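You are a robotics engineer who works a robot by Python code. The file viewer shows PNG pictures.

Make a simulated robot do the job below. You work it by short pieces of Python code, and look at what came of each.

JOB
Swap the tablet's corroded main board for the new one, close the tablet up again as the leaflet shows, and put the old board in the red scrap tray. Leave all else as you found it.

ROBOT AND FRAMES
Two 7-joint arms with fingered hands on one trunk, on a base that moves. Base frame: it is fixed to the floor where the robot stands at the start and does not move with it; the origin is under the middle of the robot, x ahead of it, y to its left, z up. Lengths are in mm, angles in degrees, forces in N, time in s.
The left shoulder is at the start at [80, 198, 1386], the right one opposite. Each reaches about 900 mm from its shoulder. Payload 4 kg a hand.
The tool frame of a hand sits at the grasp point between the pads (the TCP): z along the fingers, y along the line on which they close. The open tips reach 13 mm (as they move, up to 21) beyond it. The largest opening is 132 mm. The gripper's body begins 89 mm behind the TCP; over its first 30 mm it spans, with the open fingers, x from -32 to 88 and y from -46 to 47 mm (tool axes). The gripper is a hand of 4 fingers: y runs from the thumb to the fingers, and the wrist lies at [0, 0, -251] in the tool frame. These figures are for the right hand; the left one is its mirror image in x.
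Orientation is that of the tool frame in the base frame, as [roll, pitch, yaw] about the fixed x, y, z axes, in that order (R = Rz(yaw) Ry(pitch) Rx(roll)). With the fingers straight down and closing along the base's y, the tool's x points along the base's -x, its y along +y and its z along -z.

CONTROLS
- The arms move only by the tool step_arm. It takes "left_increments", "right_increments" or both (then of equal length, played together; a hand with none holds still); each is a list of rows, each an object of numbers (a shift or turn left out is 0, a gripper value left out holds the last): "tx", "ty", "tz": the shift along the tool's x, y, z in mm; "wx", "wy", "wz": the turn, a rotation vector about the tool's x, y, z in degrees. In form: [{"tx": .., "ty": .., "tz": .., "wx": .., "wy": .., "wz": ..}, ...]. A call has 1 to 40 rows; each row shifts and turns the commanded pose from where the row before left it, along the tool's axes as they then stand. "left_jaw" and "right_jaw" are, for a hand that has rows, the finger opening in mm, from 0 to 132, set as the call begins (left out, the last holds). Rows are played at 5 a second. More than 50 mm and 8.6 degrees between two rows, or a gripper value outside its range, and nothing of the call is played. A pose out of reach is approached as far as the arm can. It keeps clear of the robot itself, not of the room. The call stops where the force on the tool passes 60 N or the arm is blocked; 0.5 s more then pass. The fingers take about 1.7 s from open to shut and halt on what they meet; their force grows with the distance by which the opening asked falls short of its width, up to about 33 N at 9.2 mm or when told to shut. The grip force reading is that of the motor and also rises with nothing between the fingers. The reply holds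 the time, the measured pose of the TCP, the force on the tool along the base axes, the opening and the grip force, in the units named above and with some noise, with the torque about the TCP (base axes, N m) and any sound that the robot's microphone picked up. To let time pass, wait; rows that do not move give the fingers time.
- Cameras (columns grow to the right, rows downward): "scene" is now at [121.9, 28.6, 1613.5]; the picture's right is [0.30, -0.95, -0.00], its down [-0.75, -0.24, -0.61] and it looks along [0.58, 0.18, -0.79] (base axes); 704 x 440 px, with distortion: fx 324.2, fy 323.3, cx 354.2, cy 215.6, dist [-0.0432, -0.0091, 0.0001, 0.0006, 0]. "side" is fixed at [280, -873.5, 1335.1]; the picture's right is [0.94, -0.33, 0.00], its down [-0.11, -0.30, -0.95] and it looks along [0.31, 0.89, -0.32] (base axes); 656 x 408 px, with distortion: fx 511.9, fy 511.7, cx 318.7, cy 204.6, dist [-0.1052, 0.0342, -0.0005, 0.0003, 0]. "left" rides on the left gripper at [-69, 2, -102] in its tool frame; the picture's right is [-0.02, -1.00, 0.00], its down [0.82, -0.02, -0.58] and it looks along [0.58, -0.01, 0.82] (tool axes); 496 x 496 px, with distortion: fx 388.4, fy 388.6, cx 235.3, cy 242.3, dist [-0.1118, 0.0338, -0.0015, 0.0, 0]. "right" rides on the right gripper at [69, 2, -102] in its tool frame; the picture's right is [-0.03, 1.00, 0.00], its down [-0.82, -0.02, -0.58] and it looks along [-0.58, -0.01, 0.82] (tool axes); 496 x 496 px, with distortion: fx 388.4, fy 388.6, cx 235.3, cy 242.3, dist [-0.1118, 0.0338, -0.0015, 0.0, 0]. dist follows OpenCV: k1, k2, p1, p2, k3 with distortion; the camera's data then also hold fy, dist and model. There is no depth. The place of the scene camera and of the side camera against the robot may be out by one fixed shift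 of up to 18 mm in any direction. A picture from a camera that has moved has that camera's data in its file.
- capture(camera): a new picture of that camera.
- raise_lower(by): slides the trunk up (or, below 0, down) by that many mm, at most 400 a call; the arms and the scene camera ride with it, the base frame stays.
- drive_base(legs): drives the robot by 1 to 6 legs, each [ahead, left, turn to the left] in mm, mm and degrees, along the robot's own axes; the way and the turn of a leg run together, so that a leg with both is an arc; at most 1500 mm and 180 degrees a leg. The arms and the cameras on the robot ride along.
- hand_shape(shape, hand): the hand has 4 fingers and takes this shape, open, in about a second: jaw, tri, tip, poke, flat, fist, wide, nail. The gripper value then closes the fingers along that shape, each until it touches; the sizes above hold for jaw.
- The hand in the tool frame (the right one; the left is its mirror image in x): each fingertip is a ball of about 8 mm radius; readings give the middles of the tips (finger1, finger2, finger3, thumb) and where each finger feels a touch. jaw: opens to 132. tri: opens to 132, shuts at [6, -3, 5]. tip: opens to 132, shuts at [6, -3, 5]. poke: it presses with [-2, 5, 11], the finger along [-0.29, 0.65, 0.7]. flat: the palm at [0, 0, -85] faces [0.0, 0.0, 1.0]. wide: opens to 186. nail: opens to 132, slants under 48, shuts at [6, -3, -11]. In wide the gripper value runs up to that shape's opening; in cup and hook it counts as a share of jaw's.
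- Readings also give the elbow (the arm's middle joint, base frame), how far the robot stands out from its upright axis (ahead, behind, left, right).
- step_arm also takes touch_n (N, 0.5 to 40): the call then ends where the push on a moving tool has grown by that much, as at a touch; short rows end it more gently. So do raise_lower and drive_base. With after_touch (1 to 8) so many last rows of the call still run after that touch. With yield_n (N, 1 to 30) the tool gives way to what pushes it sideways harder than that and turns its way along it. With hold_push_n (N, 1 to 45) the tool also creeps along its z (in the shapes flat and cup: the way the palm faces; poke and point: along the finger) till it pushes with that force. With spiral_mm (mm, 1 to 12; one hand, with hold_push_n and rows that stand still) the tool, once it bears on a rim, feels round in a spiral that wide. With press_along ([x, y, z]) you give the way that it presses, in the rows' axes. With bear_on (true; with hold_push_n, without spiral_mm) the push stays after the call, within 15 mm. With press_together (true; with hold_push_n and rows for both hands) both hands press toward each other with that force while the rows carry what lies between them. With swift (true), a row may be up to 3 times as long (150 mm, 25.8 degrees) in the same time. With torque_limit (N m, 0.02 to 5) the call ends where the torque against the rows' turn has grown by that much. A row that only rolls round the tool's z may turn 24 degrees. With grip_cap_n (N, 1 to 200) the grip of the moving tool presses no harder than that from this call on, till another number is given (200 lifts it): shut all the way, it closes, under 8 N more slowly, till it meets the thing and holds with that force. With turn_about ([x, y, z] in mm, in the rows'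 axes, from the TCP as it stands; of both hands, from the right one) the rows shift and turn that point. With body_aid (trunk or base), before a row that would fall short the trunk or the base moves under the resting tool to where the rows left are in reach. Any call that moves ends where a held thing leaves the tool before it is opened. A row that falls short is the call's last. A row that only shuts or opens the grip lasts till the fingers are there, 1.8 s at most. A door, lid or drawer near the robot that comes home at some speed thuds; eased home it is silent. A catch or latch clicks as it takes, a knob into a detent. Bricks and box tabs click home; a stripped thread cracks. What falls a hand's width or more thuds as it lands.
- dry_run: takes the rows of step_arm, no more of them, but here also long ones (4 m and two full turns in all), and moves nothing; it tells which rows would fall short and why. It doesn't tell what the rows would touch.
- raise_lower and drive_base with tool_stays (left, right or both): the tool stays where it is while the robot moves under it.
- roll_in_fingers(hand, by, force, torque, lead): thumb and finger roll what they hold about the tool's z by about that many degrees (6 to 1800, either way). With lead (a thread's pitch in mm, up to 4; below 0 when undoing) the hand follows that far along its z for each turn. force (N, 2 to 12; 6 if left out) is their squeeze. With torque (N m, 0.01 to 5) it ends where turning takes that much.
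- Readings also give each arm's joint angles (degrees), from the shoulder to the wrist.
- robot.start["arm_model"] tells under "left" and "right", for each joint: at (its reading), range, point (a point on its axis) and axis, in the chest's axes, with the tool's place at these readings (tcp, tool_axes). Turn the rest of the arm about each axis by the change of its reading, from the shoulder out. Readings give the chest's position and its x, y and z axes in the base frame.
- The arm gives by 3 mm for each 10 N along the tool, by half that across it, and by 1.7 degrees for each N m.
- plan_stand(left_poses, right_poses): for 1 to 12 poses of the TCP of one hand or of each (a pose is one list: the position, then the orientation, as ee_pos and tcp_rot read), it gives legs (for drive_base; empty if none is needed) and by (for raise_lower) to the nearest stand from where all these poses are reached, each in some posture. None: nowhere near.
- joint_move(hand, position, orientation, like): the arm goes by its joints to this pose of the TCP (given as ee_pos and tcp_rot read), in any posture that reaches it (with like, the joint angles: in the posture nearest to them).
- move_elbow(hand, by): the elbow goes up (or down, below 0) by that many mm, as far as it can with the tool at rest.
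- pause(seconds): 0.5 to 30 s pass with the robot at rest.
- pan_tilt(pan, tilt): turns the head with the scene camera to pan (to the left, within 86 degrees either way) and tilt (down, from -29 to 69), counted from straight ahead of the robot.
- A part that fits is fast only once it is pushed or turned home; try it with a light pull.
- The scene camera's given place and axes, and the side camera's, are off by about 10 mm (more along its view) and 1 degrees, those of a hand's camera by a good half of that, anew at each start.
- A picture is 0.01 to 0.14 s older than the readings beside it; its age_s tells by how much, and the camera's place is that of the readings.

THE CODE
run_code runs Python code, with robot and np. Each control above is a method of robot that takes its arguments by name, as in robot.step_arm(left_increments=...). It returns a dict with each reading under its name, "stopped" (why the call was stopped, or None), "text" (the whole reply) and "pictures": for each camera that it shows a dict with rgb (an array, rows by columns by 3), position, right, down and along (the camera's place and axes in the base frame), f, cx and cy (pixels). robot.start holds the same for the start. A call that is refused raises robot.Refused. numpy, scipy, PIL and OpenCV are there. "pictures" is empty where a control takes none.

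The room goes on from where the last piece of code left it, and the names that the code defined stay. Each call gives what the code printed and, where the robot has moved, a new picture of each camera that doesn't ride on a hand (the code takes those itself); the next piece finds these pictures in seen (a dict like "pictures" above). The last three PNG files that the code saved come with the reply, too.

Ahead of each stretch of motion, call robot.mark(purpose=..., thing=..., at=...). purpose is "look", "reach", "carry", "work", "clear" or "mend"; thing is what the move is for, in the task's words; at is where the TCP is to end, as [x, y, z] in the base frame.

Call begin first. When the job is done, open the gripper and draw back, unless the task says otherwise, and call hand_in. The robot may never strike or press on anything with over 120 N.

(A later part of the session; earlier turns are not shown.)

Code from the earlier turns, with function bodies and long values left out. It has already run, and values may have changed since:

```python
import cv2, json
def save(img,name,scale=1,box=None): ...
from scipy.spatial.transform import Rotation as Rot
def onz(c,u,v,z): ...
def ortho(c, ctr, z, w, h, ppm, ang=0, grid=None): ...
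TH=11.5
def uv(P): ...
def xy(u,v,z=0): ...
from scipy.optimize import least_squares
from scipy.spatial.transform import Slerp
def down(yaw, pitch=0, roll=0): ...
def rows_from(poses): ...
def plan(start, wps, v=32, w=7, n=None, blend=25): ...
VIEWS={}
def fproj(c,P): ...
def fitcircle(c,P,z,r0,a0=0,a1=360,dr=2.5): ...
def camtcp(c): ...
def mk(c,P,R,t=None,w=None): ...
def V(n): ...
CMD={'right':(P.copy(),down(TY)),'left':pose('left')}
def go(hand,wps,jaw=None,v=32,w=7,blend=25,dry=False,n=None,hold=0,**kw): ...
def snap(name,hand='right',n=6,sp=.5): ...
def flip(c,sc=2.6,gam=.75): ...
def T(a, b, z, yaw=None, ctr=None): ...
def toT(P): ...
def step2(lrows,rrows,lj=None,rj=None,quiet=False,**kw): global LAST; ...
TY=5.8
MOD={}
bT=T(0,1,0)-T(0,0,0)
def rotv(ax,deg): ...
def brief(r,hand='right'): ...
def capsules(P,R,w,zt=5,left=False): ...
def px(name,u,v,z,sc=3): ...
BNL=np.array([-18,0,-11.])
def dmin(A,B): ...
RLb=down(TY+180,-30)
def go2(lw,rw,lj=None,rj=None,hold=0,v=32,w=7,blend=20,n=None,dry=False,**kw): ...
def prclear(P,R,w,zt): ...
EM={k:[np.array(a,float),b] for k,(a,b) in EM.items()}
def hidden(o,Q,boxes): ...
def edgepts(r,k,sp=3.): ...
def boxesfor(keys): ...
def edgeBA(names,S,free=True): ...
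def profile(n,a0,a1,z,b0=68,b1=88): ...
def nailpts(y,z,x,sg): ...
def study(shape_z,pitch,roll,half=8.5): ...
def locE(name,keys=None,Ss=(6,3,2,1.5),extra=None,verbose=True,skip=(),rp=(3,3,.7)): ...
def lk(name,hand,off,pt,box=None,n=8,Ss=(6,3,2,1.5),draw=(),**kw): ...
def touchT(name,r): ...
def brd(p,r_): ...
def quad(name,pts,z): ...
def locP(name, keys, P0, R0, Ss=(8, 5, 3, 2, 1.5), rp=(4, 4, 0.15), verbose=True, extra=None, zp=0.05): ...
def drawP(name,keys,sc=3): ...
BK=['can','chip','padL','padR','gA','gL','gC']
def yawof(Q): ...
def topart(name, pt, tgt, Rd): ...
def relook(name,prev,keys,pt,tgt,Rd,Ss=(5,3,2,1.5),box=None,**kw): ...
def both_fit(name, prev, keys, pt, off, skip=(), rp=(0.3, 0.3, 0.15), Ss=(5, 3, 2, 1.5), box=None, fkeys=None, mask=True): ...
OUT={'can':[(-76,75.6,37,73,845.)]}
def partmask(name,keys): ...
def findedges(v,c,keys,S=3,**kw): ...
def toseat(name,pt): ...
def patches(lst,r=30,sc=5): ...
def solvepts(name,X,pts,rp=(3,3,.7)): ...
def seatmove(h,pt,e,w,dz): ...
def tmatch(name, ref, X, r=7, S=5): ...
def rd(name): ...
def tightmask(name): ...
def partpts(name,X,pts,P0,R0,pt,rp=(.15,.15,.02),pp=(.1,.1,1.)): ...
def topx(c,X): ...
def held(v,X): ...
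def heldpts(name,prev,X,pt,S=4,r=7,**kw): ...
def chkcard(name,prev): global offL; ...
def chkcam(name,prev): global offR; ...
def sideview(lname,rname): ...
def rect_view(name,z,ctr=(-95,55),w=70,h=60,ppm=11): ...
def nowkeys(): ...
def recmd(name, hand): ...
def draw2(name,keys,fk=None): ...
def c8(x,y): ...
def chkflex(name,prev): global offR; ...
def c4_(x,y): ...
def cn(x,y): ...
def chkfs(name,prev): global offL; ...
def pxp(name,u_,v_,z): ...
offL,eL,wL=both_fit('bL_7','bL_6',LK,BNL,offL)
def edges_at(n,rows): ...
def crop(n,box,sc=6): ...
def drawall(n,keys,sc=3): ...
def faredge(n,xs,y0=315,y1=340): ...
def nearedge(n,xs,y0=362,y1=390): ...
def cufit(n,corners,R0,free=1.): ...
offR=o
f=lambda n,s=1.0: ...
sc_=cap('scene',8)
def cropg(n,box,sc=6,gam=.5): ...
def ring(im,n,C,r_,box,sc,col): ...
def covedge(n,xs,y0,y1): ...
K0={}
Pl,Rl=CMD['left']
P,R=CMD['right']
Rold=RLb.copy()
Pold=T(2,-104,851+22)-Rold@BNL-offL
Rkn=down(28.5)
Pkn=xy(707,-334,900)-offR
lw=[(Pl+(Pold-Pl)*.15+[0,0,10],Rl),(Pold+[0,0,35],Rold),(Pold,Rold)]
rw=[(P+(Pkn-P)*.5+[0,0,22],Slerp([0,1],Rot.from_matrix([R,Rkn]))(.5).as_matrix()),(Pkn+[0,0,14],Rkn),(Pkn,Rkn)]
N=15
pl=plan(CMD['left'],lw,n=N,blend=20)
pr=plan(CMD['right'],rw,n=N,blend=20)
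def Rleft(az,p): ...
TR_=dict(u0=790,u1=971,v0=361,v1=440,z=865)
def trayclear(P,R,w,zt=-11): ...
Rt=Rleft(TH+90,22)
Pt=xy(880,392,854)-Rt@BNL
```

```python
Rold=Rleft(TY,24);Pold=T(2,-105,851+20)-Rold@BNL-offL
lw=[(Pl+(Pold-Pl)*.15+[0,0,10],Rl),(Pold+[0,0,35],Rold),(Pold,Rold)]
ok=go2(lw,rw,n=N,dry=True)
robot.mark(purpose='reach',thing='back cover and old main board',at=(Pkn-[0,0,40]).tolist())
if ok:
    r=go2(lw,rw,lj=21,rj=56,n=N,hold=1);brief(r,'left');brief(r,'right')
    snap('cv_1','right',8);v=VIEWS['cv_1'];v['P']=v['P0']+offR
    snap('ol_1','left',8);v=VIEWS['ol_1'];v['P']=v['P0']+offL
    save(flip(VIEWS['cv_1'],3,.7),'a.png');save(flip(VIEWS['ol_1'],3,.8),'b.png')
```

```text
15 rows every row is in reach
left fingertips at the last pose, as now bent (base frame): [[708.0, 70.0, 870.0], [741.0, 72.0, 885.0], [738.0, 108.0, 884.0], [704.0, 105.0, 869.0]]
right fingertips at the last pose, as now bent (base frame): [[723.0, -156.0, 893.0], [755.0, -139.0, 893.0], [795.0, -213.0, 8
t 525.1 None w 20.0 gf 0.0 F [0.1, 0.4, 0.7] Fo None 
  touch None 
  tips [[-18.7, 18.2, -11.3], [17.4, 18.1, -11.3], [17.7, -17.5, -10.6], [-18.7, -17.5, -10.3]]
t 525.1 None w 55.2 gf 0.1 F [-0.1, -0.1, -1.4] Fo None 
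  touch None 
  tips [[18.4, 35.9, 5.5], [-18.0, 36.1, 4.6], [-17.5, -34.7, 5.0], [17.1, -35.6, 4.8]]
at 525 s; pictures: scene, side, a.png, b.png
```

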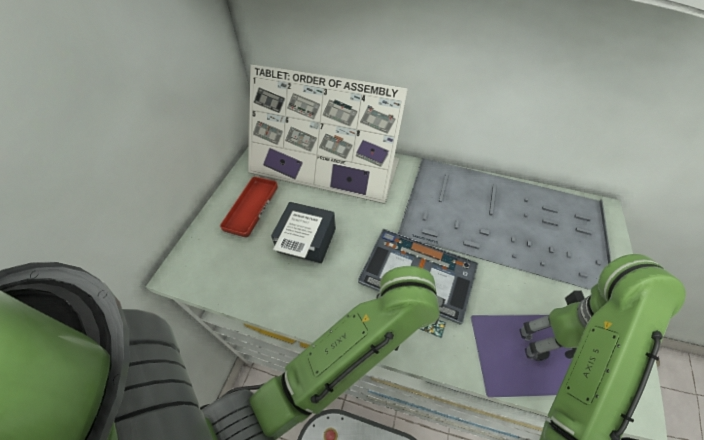

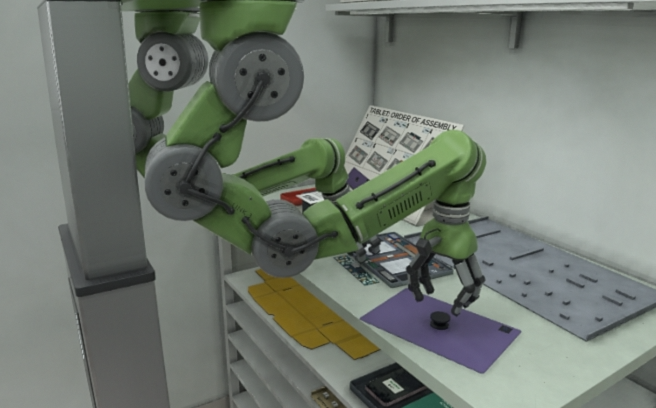

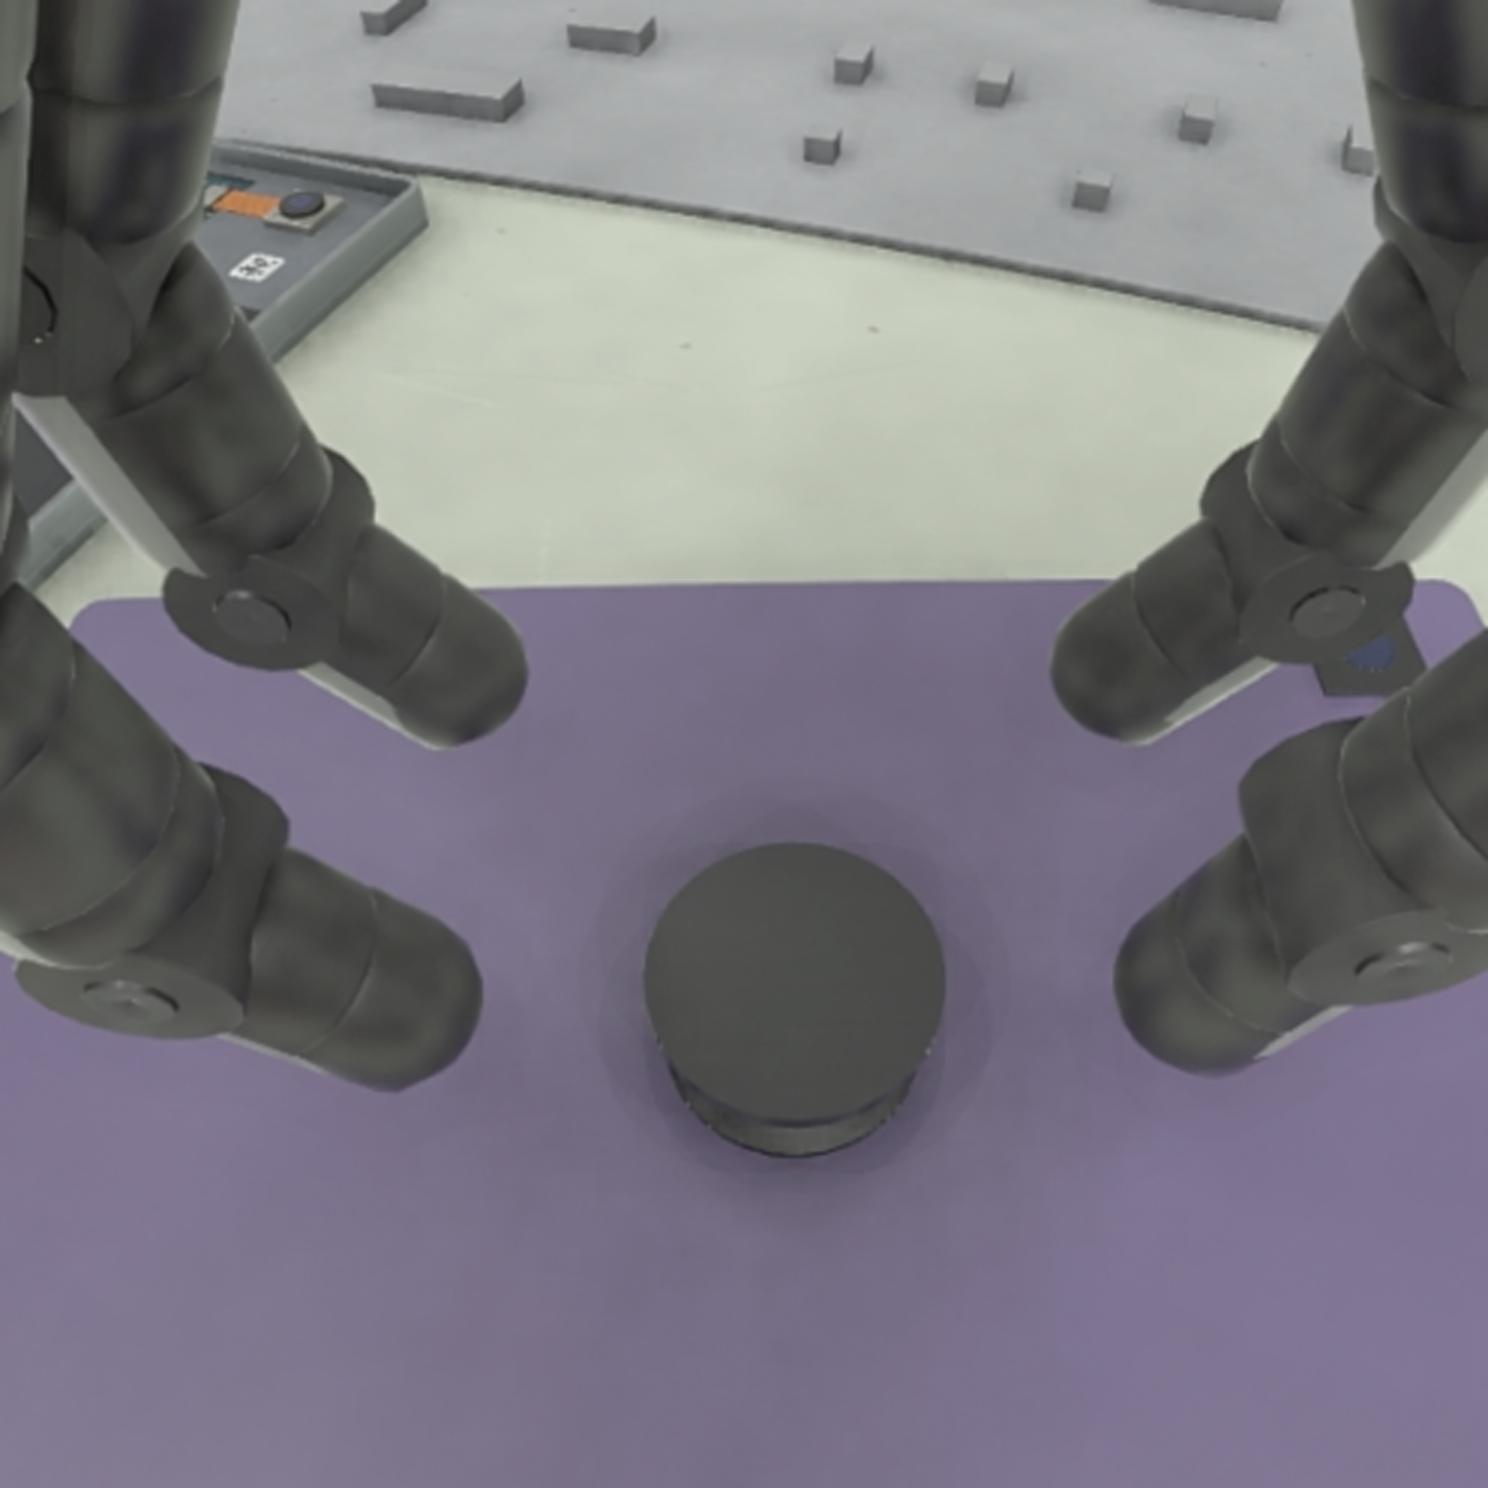

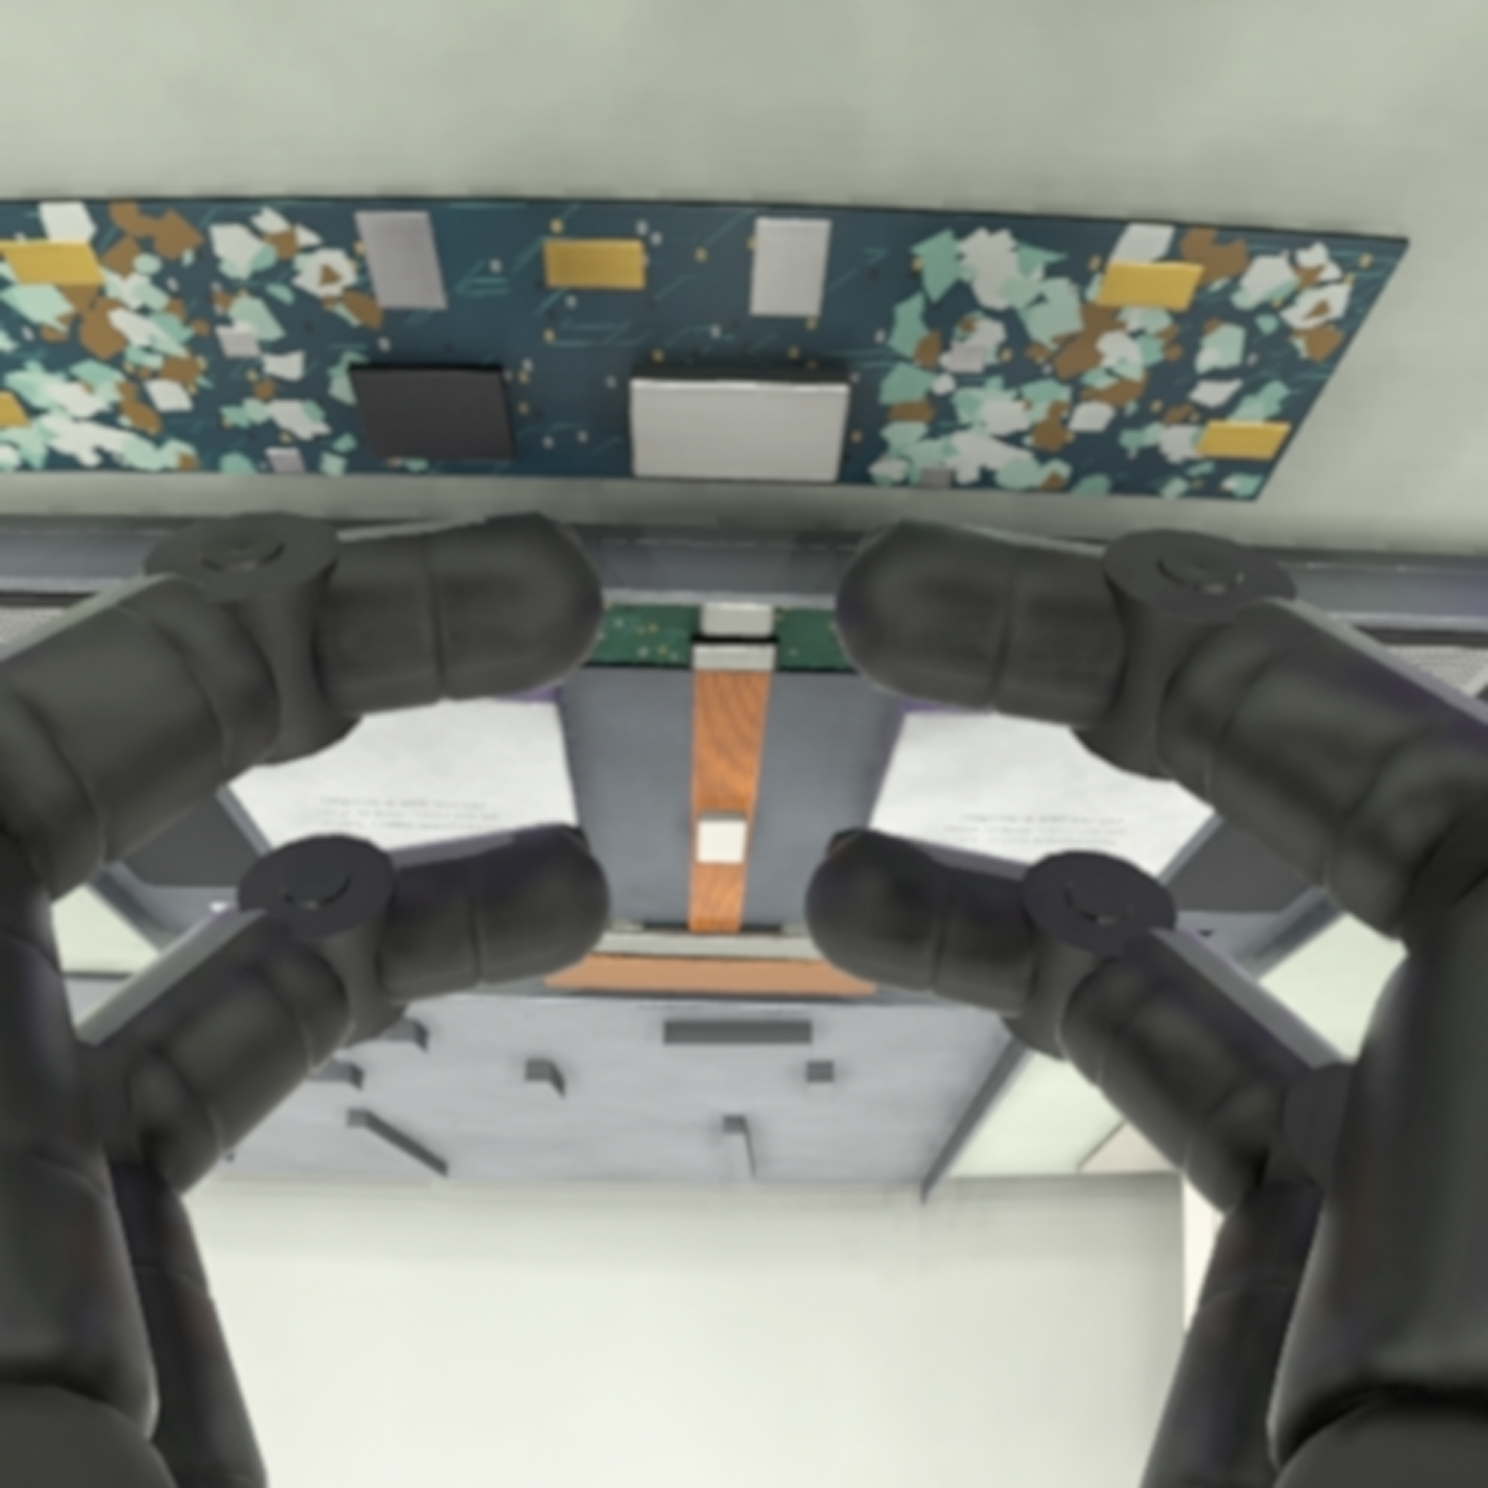

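```python
def knobpts(n,C0,zt,r0=18.,angs=None,dr=2.5):
    # edge points of the knob's top disc, found on the plane tool z=zt; returns pixels
    v=VIEWS[n];c=mk(v,np.zeros(3),np.eye(3));g=cv2.GaussianBlur(v['rgb'].astype(np.float32),(0,0),.6);s=g[:,:,2]-g[:,:,1]*.3;out=[]
    from scipy.ndimage import map_coordinates
    for a in np.radians(angs if angs is not None else np.arange(70,291,5)):
        rr=np.arange(r0-dr,r0+dr,.05);X=np.c_[C0[0]+rr*np.cos(a),C0[1]+rr*np.sin(a),np.full(len(rr),zt)];p=fproj(c,X)
        l=map_coordinates(s,[p[:,1],p[:,0]],order=3);d=np.gradient(l);k_=d.argmax()
        if 3<k_<len(rr)-4:out.append(p[k_])
    return np.array(out)
def knobfit(n,C0,angs=None,fixz=False):
    v=VIEWS[n];c=mk(v,np.zeros(3),np.eye(3));x=np.array(C0,float)
    for dr in(3.5,1.5):
        p=knobpts(n,x,x[2],angs=angs,dr=dr)
        f=lambda x:np.r_[np.linalg.norm(np.array([onz(c,*q,x[2])[:2] for q in p])-x[:2],axis=1)-18,(x[2]-C0[2])*(30 if fixz else 0)]
        r=least_squares(f,x,loss='soft_l1',f_scale=.1);x=r.x
    print(n,'knob in tool',np.round(x,2),'n',len(p),'med %.2f'%np.median(abs(r.fun)));return x
def edgefit(n,C,xs_,y0,y1,h=18.4):
    v=VIEWS[n];c=mk(v,np.zeros(3),np.eye(3))
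    E=np.array([onz(c,495-((p[0]+.5)/3-.5),495-((p[1]+.5)/3-.5),C[2]+h) for p in covedge(n,xs_,y0,y1)]);d=E[:,:2]-C[:2]
    pf=np.polyfit(d[:,1],-d[:,0],1);print('   far edge %.2f slope %.2f'%(pf[1],np.degrees(np.arctan(pf[0]))),np.round(-d[:,0]-np.polyval(pf,d[:,1]),2));return pf
C2=knobfit('r2',[0,2,41]);edgefit('r2',C2,[150,180,220,260,300,340,370],180,215)
C4=knobfit('r4',[0,0,1]);edgefit('r4',C4,[150,180,220,260,300,340,370],120,150)
C1=knobfit('cv_1',[1,0,38]);pf=edgefit('cv_1',C1,[170,200,230,260,300,340,360],180,215)
v=VIEWS['ol_1'];R0=rotv([0,0,1],yawof(Rold@camtcp(v)[1].T))@camtcp(v)[1]
print(BK);locP('ol_1',BK,T(-14.3,60,874)-R0@BNL,R0);print(toT(v['Pp']+v['Rp']@BNL),yawof(v['Rp']@Rold.T),EM['can'][0])
save(drawP('ol_1',BK),'b.png',1,(0,800,1488,1400))
```

```text
r2 knob in tool [-2.6   1.85 41.77] n 45 med 0.04
   far edge 81.47 slope -0.46 [ 0.03  0.01 -0.07  0.01  0.03 -0.04  0.03]
r4 knob in tool [-1.41  0.38  0.92] n 45 med 0.04
   far edge 81.55 slope -0.40 [ 0.05 -0.08 -0.01  0.09 -0.08  0.09 -0.05]
cv_1 knob in tool [ 0.93 -0.3  37.59] n 45 med 0.05
   far edge 81.10 slope -0.24 [ 0.02 -0.07  0.07 -0.06  0.08 -0.05  0.01]
['can', 'chip', 'padL', 'padR', 'gA', 'gL', 'gC']
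locP ol_1 n 85 inl 69 med 0.29 d [-0.91 -2.04 -0.48  0.07 -0.05 -0.11] sd [0.06 0.03 0.07 0.06 0.07 0.06]
[-12.37  58.93 873.5 ] -0.10886188825666439 [-25.37  -3.3   55.43  69.69 847.72]
at 525 s; pictures: b.png
```

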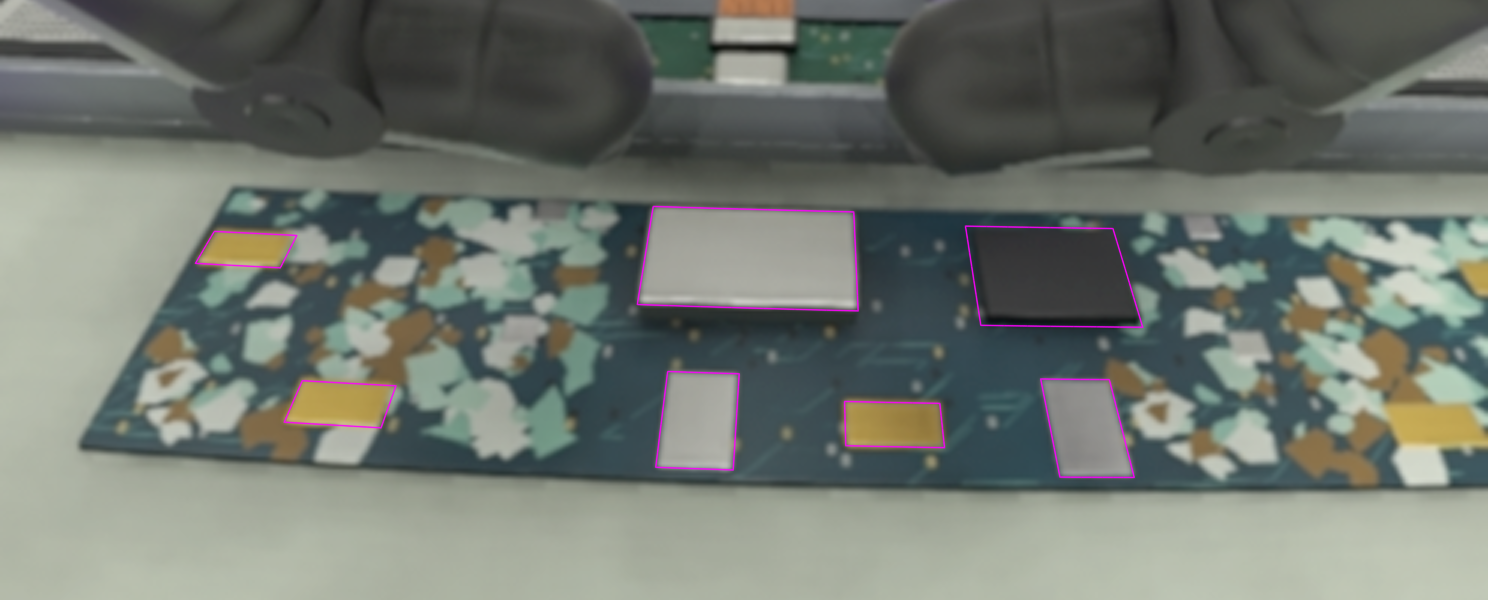

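```python
tgtO=T(-14.3,59.4,853.6)
PL2,RL2=topart('ol_1',BNL,tgtO,Rold)
P,R=CMD['right'];Rm=camtcp(VIEWS['cv_1'])[1];PR2=P+Rm@(C1-[0,0,.4]);print(PR2,uv(PR2))
robot.mark(purpose='reach',thing='back cover and old main board',at=PR2.tolist())
r=go2([(PL2+[0,0,8],RL2),(PL2,RL2)],[(PR2+[0,0,15],R),(PR2,R)],rj=44,n=8,blend=6,hold=3);brief(r,'left');brief(r,'right')
snap('cv_2','right',8);C=knobfit('cv_2',[0,0,.4]);pf=edgefit('cv_2',C,[170,200,230,260,300,340],120,150)
relook('ol_2','ol_1',BK,BNL,tgtO,Rold,box=(0,600,1488,1300))
```

```text
move [  0.3    1.96 -19.9 ] yaw 0.11
[ 760.25 -183.96  862.21] [ 708.31 -331.84  862.21]
t 527.4 None w 20.0 gf 0.0 F [0.23, 0.23, 0.38] Fo [0.12, -0.04, -0.08] 
  touch None 
  tips [[-18.7, 18.2, -11.3], [17.4, 18.1, -11.3], [17.7, -17.5, -10.6], [-18.7, -17.5, -10.3]]
t 527.4 None w 43.7 gf 0.2 F [0.12, -0.04, -0.08] Fo [0.23, 0.23, 0.38] 
  touch None 
  tips [[18.0, 29.0, 5.3], [-18.6, 30.4, 5.2], [-17.6, -30.4, 5.9], [17.5, -29.7, 5.3]]
cv_2 knob in tool [ 0.63 -0.19 -0.22] n 45 med 0.03
   far edge 81.08 slope -0.25 [-0.06 -0.03  0.11  0.02  0.03 -0.06]
locP ol_2 n 55 inl 46 med 0.22 d [-0.49  0.1  -0.15  0.02  0.01 -0.07] sd [0.07 0.05 0.07 0.07 0.07 0.09]
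  rel [-14.46  58.92 853.45] yaw -0.07
at 527 s; pictures: scene, side, b.png
```

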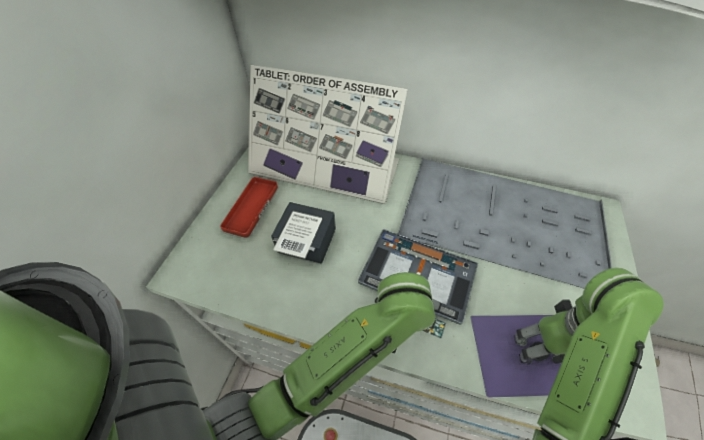

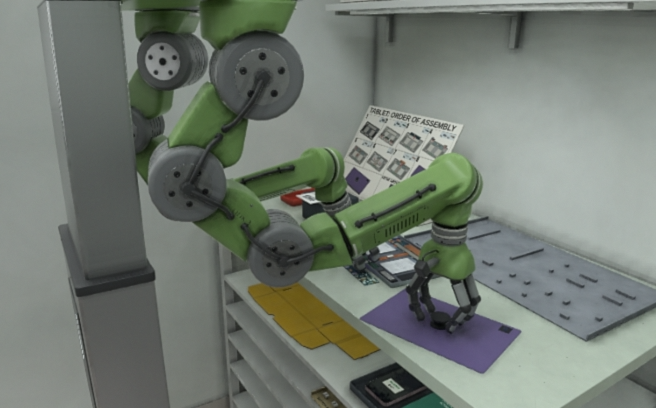

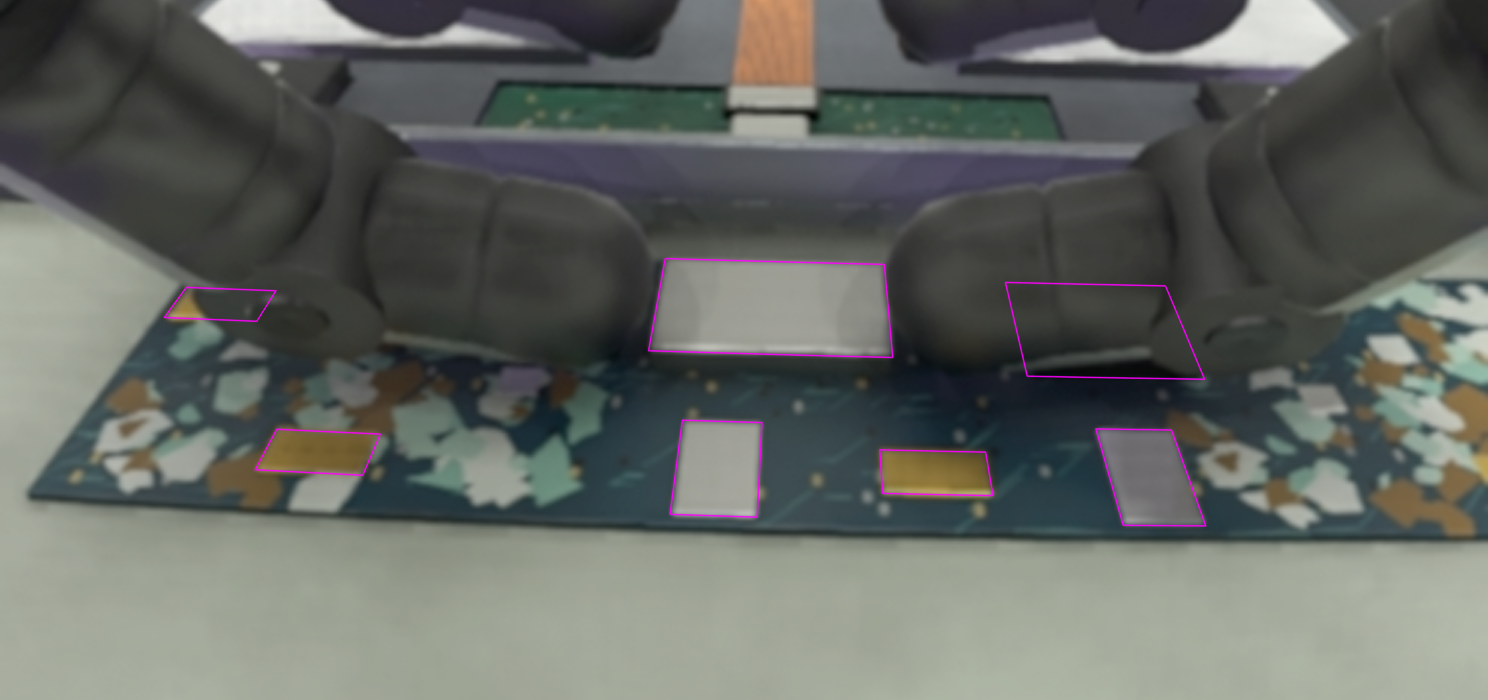

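```python
z_={'tz':0.}
Pl,Rl=CMD['left']
r=step2(rows_from([(Pl,Rl),(Pl+.5*bT,Rl)])+[z_]*8,[dict(tx=.6,ty=-.15,tz=-.5)]+[z_]*8,lj=2,rj=0,quiet=True,grip_cap_n=18);brief(r,'left');brief(r,'right')
snap('cv_3','right',8)
relook('ol_3','ol_2',BK,BNL,tgtO,Rold,box=(0,600,1488,1300))
save(flip(VIEWS['cv_3'],3,.6),'a.png')
```

```text
t 530.6 None w 6.0 gf 17.5 F [0.15, -0.02, 2.38] Fo [-0.06, 0.18, 0.07] 
  touch [[-16.9, 12.6, -2.7], None, None, [-20.5, -10.2, -3.2]] 
  tips [[-18.2, 17.3, -9.9], [18.1, 6.0, -11.5], [18.3, -5.1, -12.3], [-18.0, -14.6, -10.3]]
t 530.6 None w 13.6 gf 13.2 F [-0.06, 0.18, 0.07] Fo [0.15, -0.02, 2.38] 
  touch [[14.9, 9.8, 2.3], [-16.8, 10.8, 1.4], [-15.1, -8.6, 2.7], [14.9, -8.7, 0.1]] 
  tips [[17.6, 11.5, 2.9], [-18.6, 10.4, 3.4], [-17.9, -7.8, 4.2], [19.0, -10.1, 2.6]]
locP ol_3 n 52 inl 46 med 0.23 d [-1.61  1.3   0.47 -0.01  0.01  2.03] sd [0.07 0.05 0.07 0.07 0.07 0.09]
  rel [-14.98  57.91 854.07] yaw 2.03
at 531 s; pictures: scene, side, b.png, a.png
```

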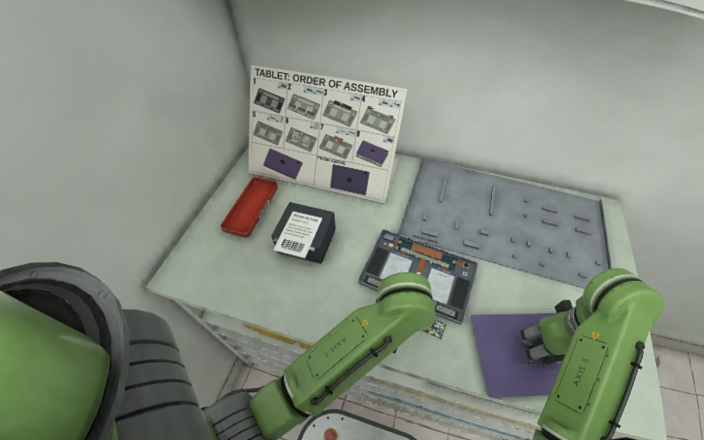

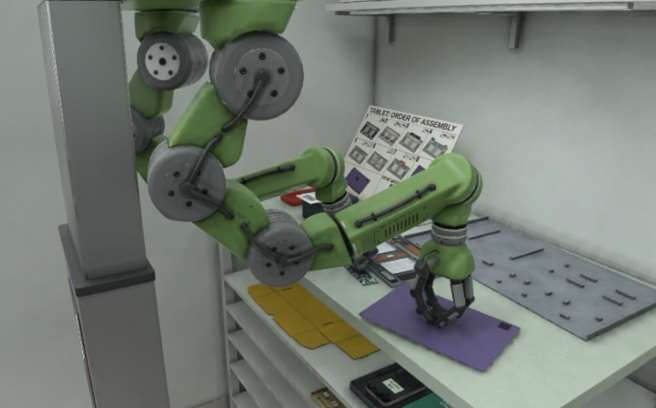

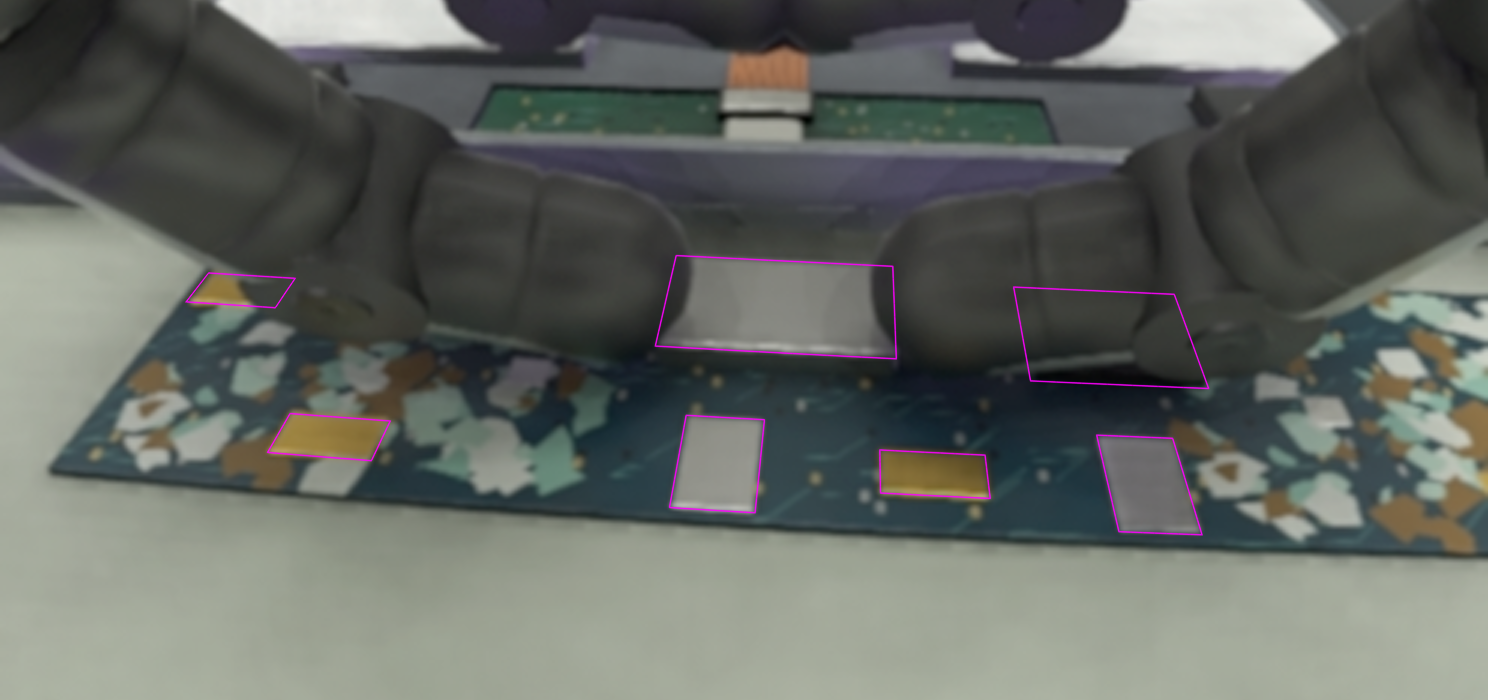

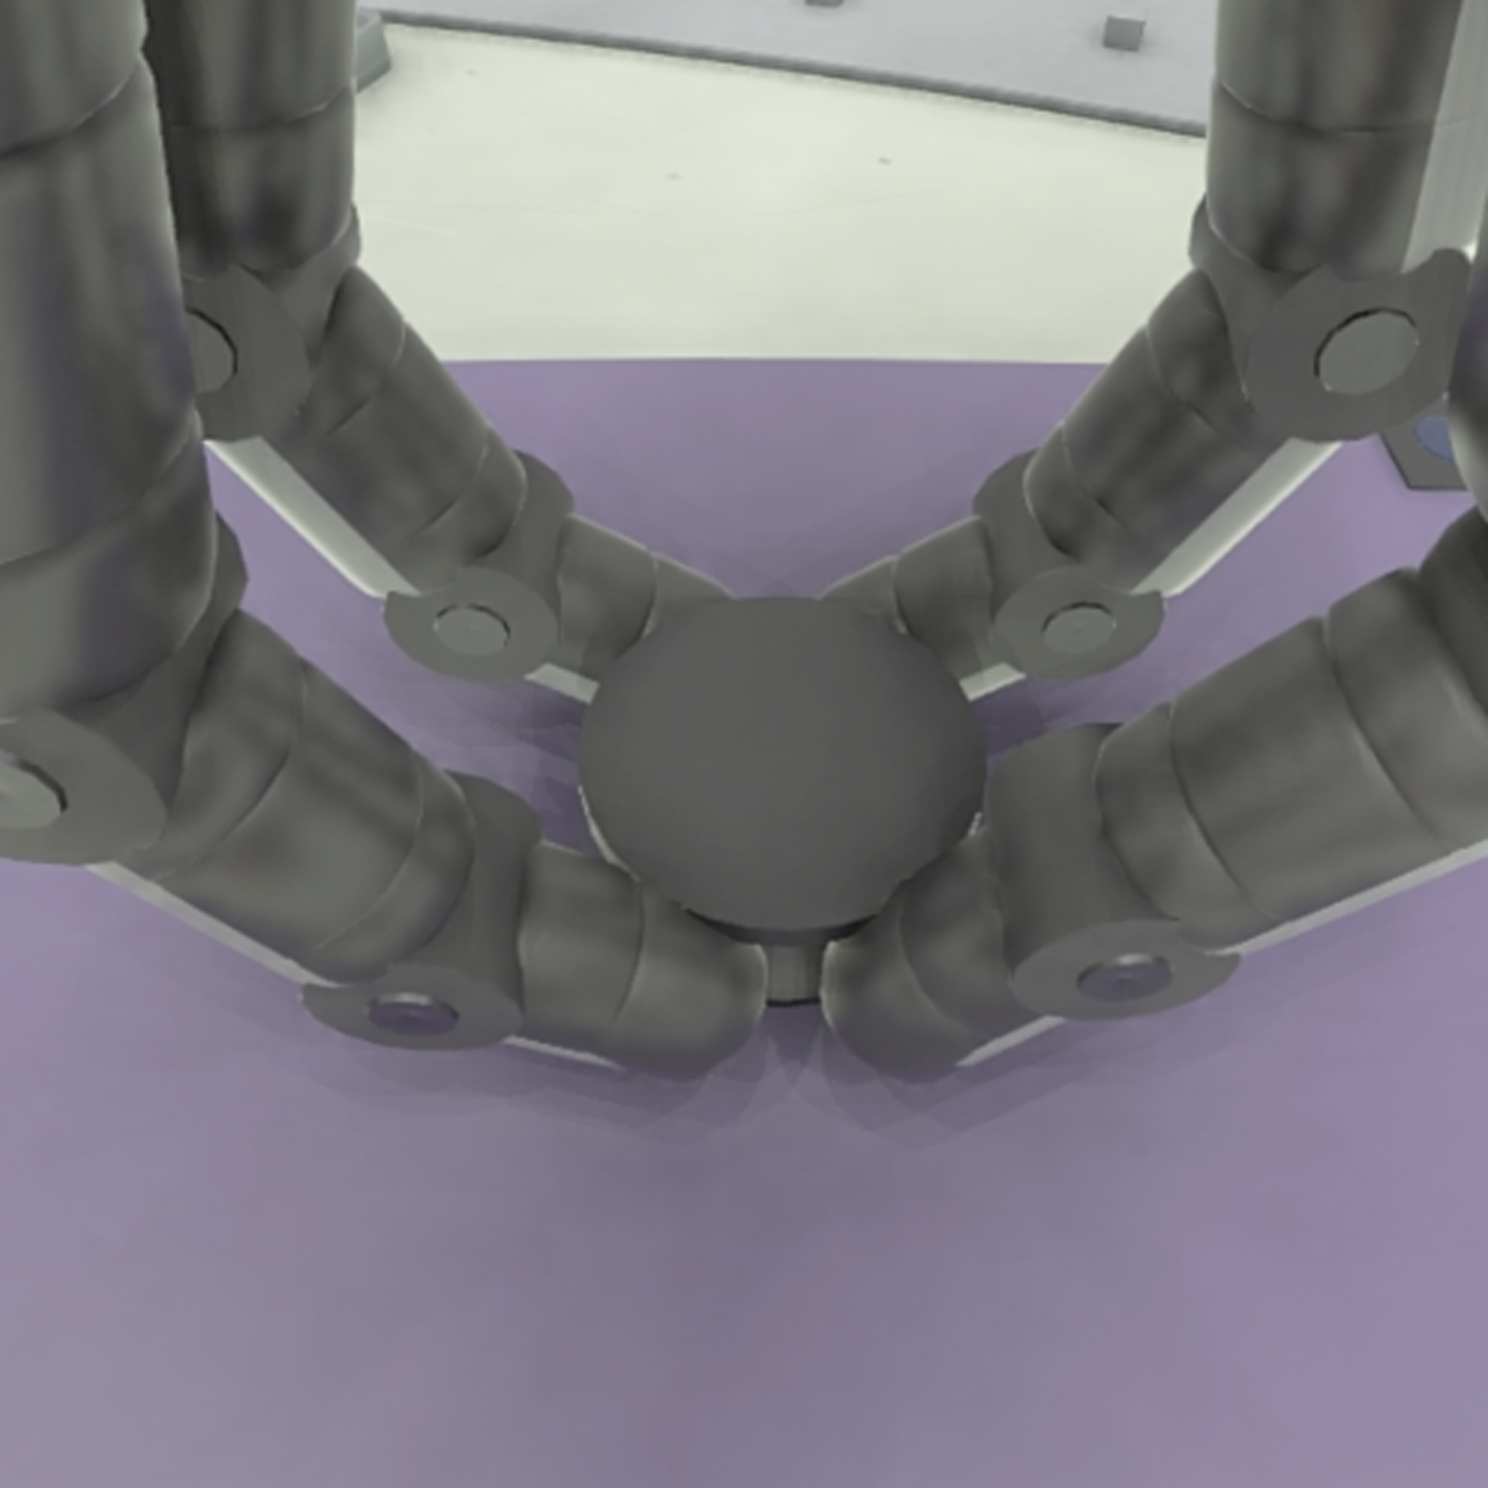

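```python
ANG=np.r_[np.arange(78,112,3),np.arange(170,191,3),np.arange(249,283,3)]
C3=knobfit('cv_3',[0,0,-6],angs=ANG);pf=edgefit('cv_3',C3,[160,190,220,260,300,330,355],108,135)
v=VIEWS['cv_3'];c=mk(v,np.zeros(3),np.eye(3));im=flip(v,3,.6)
t=np.linspace(0,2*np.pi,90);p=495-fproj(c,np.c_[C3[0]+18*np.cos(t),C3[1]+18*np.sin(t),np.full(90,C3[2])]);cv2.polylines(im,[np.round((p+.5)*3-.5).astype(np.int32)],False,(255,0,255),1)
save(im,'a.png',2,(500,540,1080,1040))
Pl,Rl=CMD['left'];P,R=CMD['right']
Rt=Rleft(TH+90-2,24);Pt=xy(866,390,935)-Rt@BNL
lw=[(Pl+[0,0,45],Rl),(xy(745,130,985),Rleft(TH+25,24)),(xy(830,330,985),Rleft(TH+72,24)),(Pt,Rt)]
offR=np.array([-.8,-1.6,.6])
Rcv=down(TY);Pcv=T(0,0,870.4+8)-Rcv@C3-offR
rw=[(P+[0,0,36],R),(P+(Pcv-P)*[.1,.1,0]+[0,0,40],Slerp([0,1],Rot.from_matrix([R,Rcv]))(.3).as_matrix()),(Pcv+[0,0,22],Rcv),(Pcv,Rcv)]
N=26;print(go2(lw,rw,n=N,dry=True))
pl=plan(CMD['left'],lw,n=N,blend=20);pr=plan(CMD['right'],rw,n=N,blend=20)
gx,gy=np.meshgrid(np.linspace(-81,81,12),np.linspace(-122,122,17));COV=np.c_[gx.ravel(),gy.ravel(),np.full(gx.size,C3[2]+19)]
vo=VIEWS['ol_3'];ga,gb=np.meshgrid(np.linspace(-75.5,75.5,12),[37,55,73]);BRD=np.array([vo['Rp'].T@(T(a_,b_,844.5)-vo['Pp']) for a_,b_ in zip(ga.ravel(),gb.ravel())])
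def boxd(X,lo,hi):
    U=np.array([uv(x) for x in X]);return np.linalg.norm(np.maximum(0,np.maximum(np.array(lo)-U,U-np.array(hi))),axis=1).min()
for a,b in zip(pl,pr):
    Lc=np.vstack([capsules(*a,16,-11,True),np.c_[BRD@a[1].T+a[0],np.full(len(BRD),3)]]);Rc_=np.vstack([capsules(*b,8,3),np.c_[COV@b[1].T+b[0],np.full(len(COV),5)]])
    print((round(dmin(Lc,Rc_)),round(prclear(*a,16,-11)),round(boxd(BRD@a[1].T+a[0],[733,160,800],[874,270,918])),round((COV@b[1].T+b[0])[:,2].min())),end=' ')
print(max(np.linalg.norm(b[0]-a[0]) for a,b in zip(pl[:-1],pl[1:])))
```

```text
cv_3 knob in tool [-0.26  1.49 -6.8 ] n 31 med 0.09
   far edge 81.85 slope 1.26 [-0.07 -0.02  0.06  0.06  0.07 -0.04 -0.06]
26 rows every row is in reach
left fingertips at the last pose, as now bent (base frame): [[788.0, 558.0, 932.0], [772.0, 588.0, 949.0], [761.0, 586.0, 949.0], [756.0, 553.0, 932.0]]
right fingertips at the last pose, as now bent (base frame): [[792.0, 109.0, 868.0], [828.0, 111.0, 868.0], [829.0, 92.0, 868
True
(50, 150, 153, 851) (49, 150, 153, 855) (49, 150, 153, 865) (53, 145, 148, 879) (64, 132, 131, 887) (78, 116, 110, 889) (91, 102, 90, 890) (101, 90, 70, 890) (112, 78, 54, 889) (123, 70, 45, 889) (134, 66, 47, 888) (146, 64, 55, 888) (156, 62, 60, 887) (163, 60, 60, 887) (172, 60, 60, 886) (181, 60, 60, 885) (192, 60, 59, 885) (204, 60, 59, 884) (217, 60, 59, 884) (231, 60, 59, 883) (238, 62, 60, 883) (239, 67, 55, 882) (235, 71, 54, 882) (233, 79, 63, 879) (241, 77, 80, 873) (253, 71, 93, 863) (259, 69, 99, 859) 23.878033918795015
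at 531 s; pictures: scene, side, a.png
```

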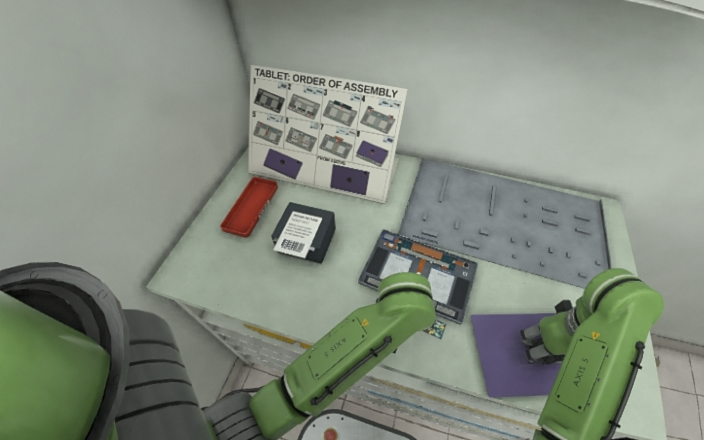

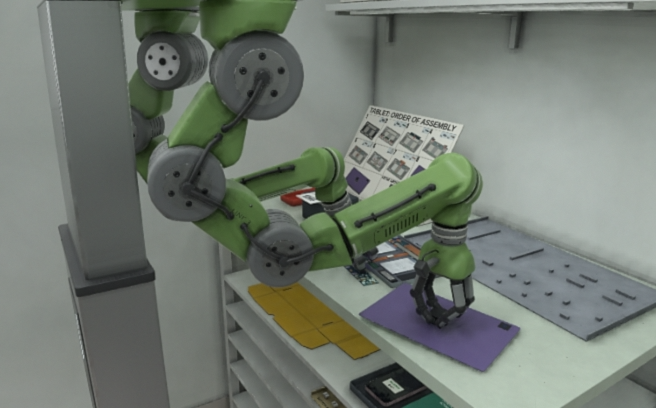

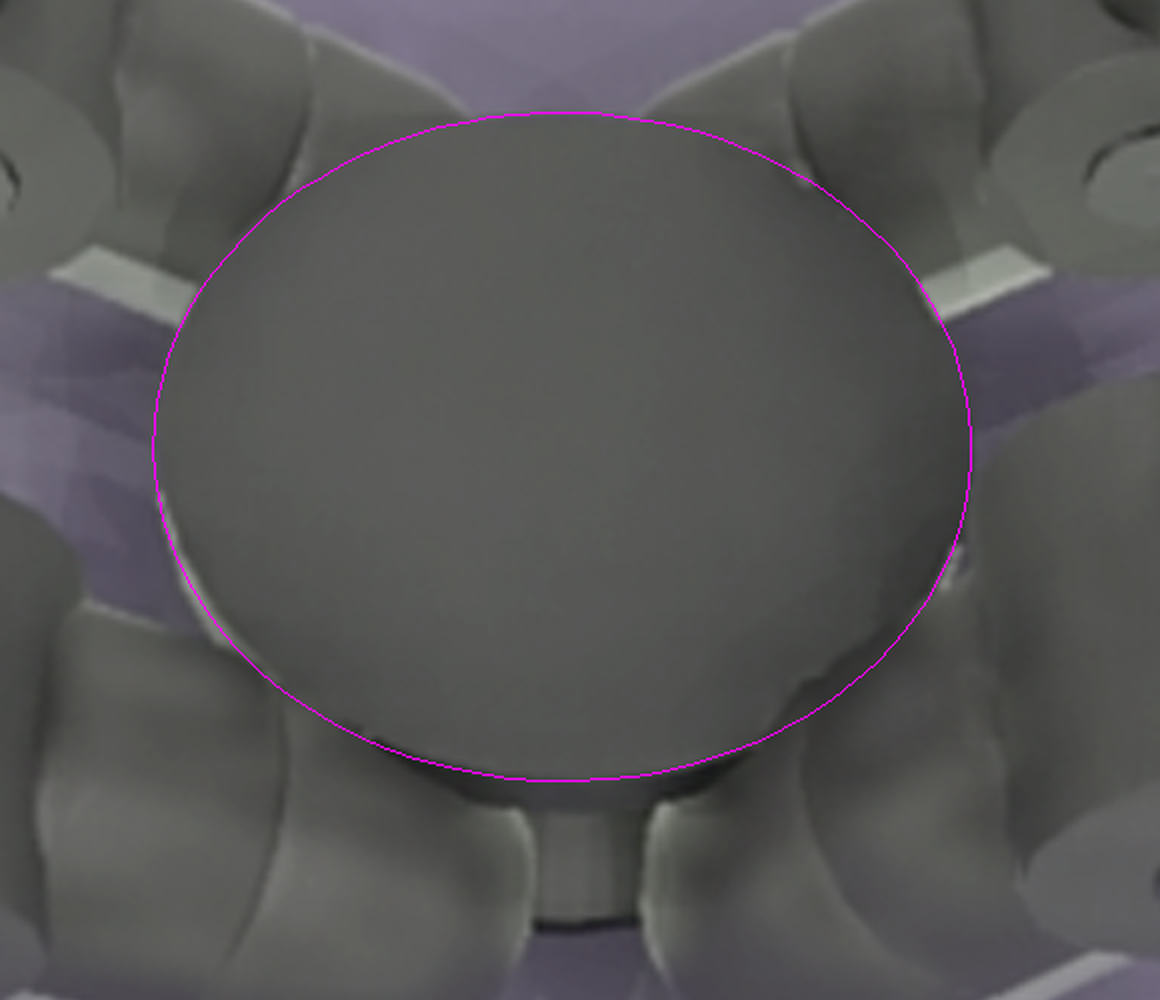

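```python
Pcv=Pcv+[0,0,2]
rw=[(P+[0,0,36],R),(P+(Pcv-P)*[.1,.1,0]+[0,0,40],Slerp([0,1],Rot.from_matrix([R,Rcv]))(.3).as_matrix()),(Pcv+[0,0,20],Rcv),(Pcv,Rcv)]
robot.mark(purpose='carry',thing='back cover (old main board held aside)',at=(Pcv-[0,0,10]).tolist())
r=go2(lw,rw,n=N,hold=2);brief(r,'left');brief(r,'right')
snap('cv_4','right',8);v=VIEWS['cv_4'];v['P']=v['P0']+offR
snap('ol_4','left',8);v=VIEWS['ol_4'];v['P']=v['P0']+offL
C4_=knobfit('cv_4',C3,angs=ANG);pf=edgefit('cv_4',C4_,[160,190,220,260,300,330,355],105,138)
save(flip(VIEWS['cv_4'],3,.7),'a.png');save(cv2.resize(VIEWS['ol_4']['rgb'][::-1,::-1].copy(),None,fx=3,fy=3,interpolation=cv2.INTER_CUBIC),'b.png')
```

```text
t 537.4 None w 5.4 gf 18.0 F [-0.23, 0.08, -0.45] Fo [-0.11, 0.04, -0.49] 
  touch [[-21.3, 12.5, -3.0], None, None, [-20.5, -9.6, -2.6]] 
  tips [[-18.2, 17.3, -9.9], [18.1, 6.0, -11.5], [18.3, -5.1, -12.3], [-19.3, -15.3, -9.0]]
t 537.4 None w 11.4 gf 17.7 F [-0.11, 0.04, -0.49] Fo [-0.23, 0.08, -0.45] 
  touch [[16.1, 8.0, 2.8], [-16.0, 7.9, 1.3], [-15.9, -7.2, 2.7], [16.1, -8.0, 0.5]] 
  tips [[17.8, 8.3, 1.6], [-17.4, 9.6, 2.3], [-18.2, -7.1, 2.6], [19.7, -7.6, 3.4]]
cv_4 knob in tool [-1.4   0.74 -6.22] n 30 med 0.13
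   far edge 83.16 slope 4.78 [-0.63 -0.84 -1.94  6.35 -0.89 -1.02 -1.03]
at 537 s; pictures: scene, side, a.png, b.png
```

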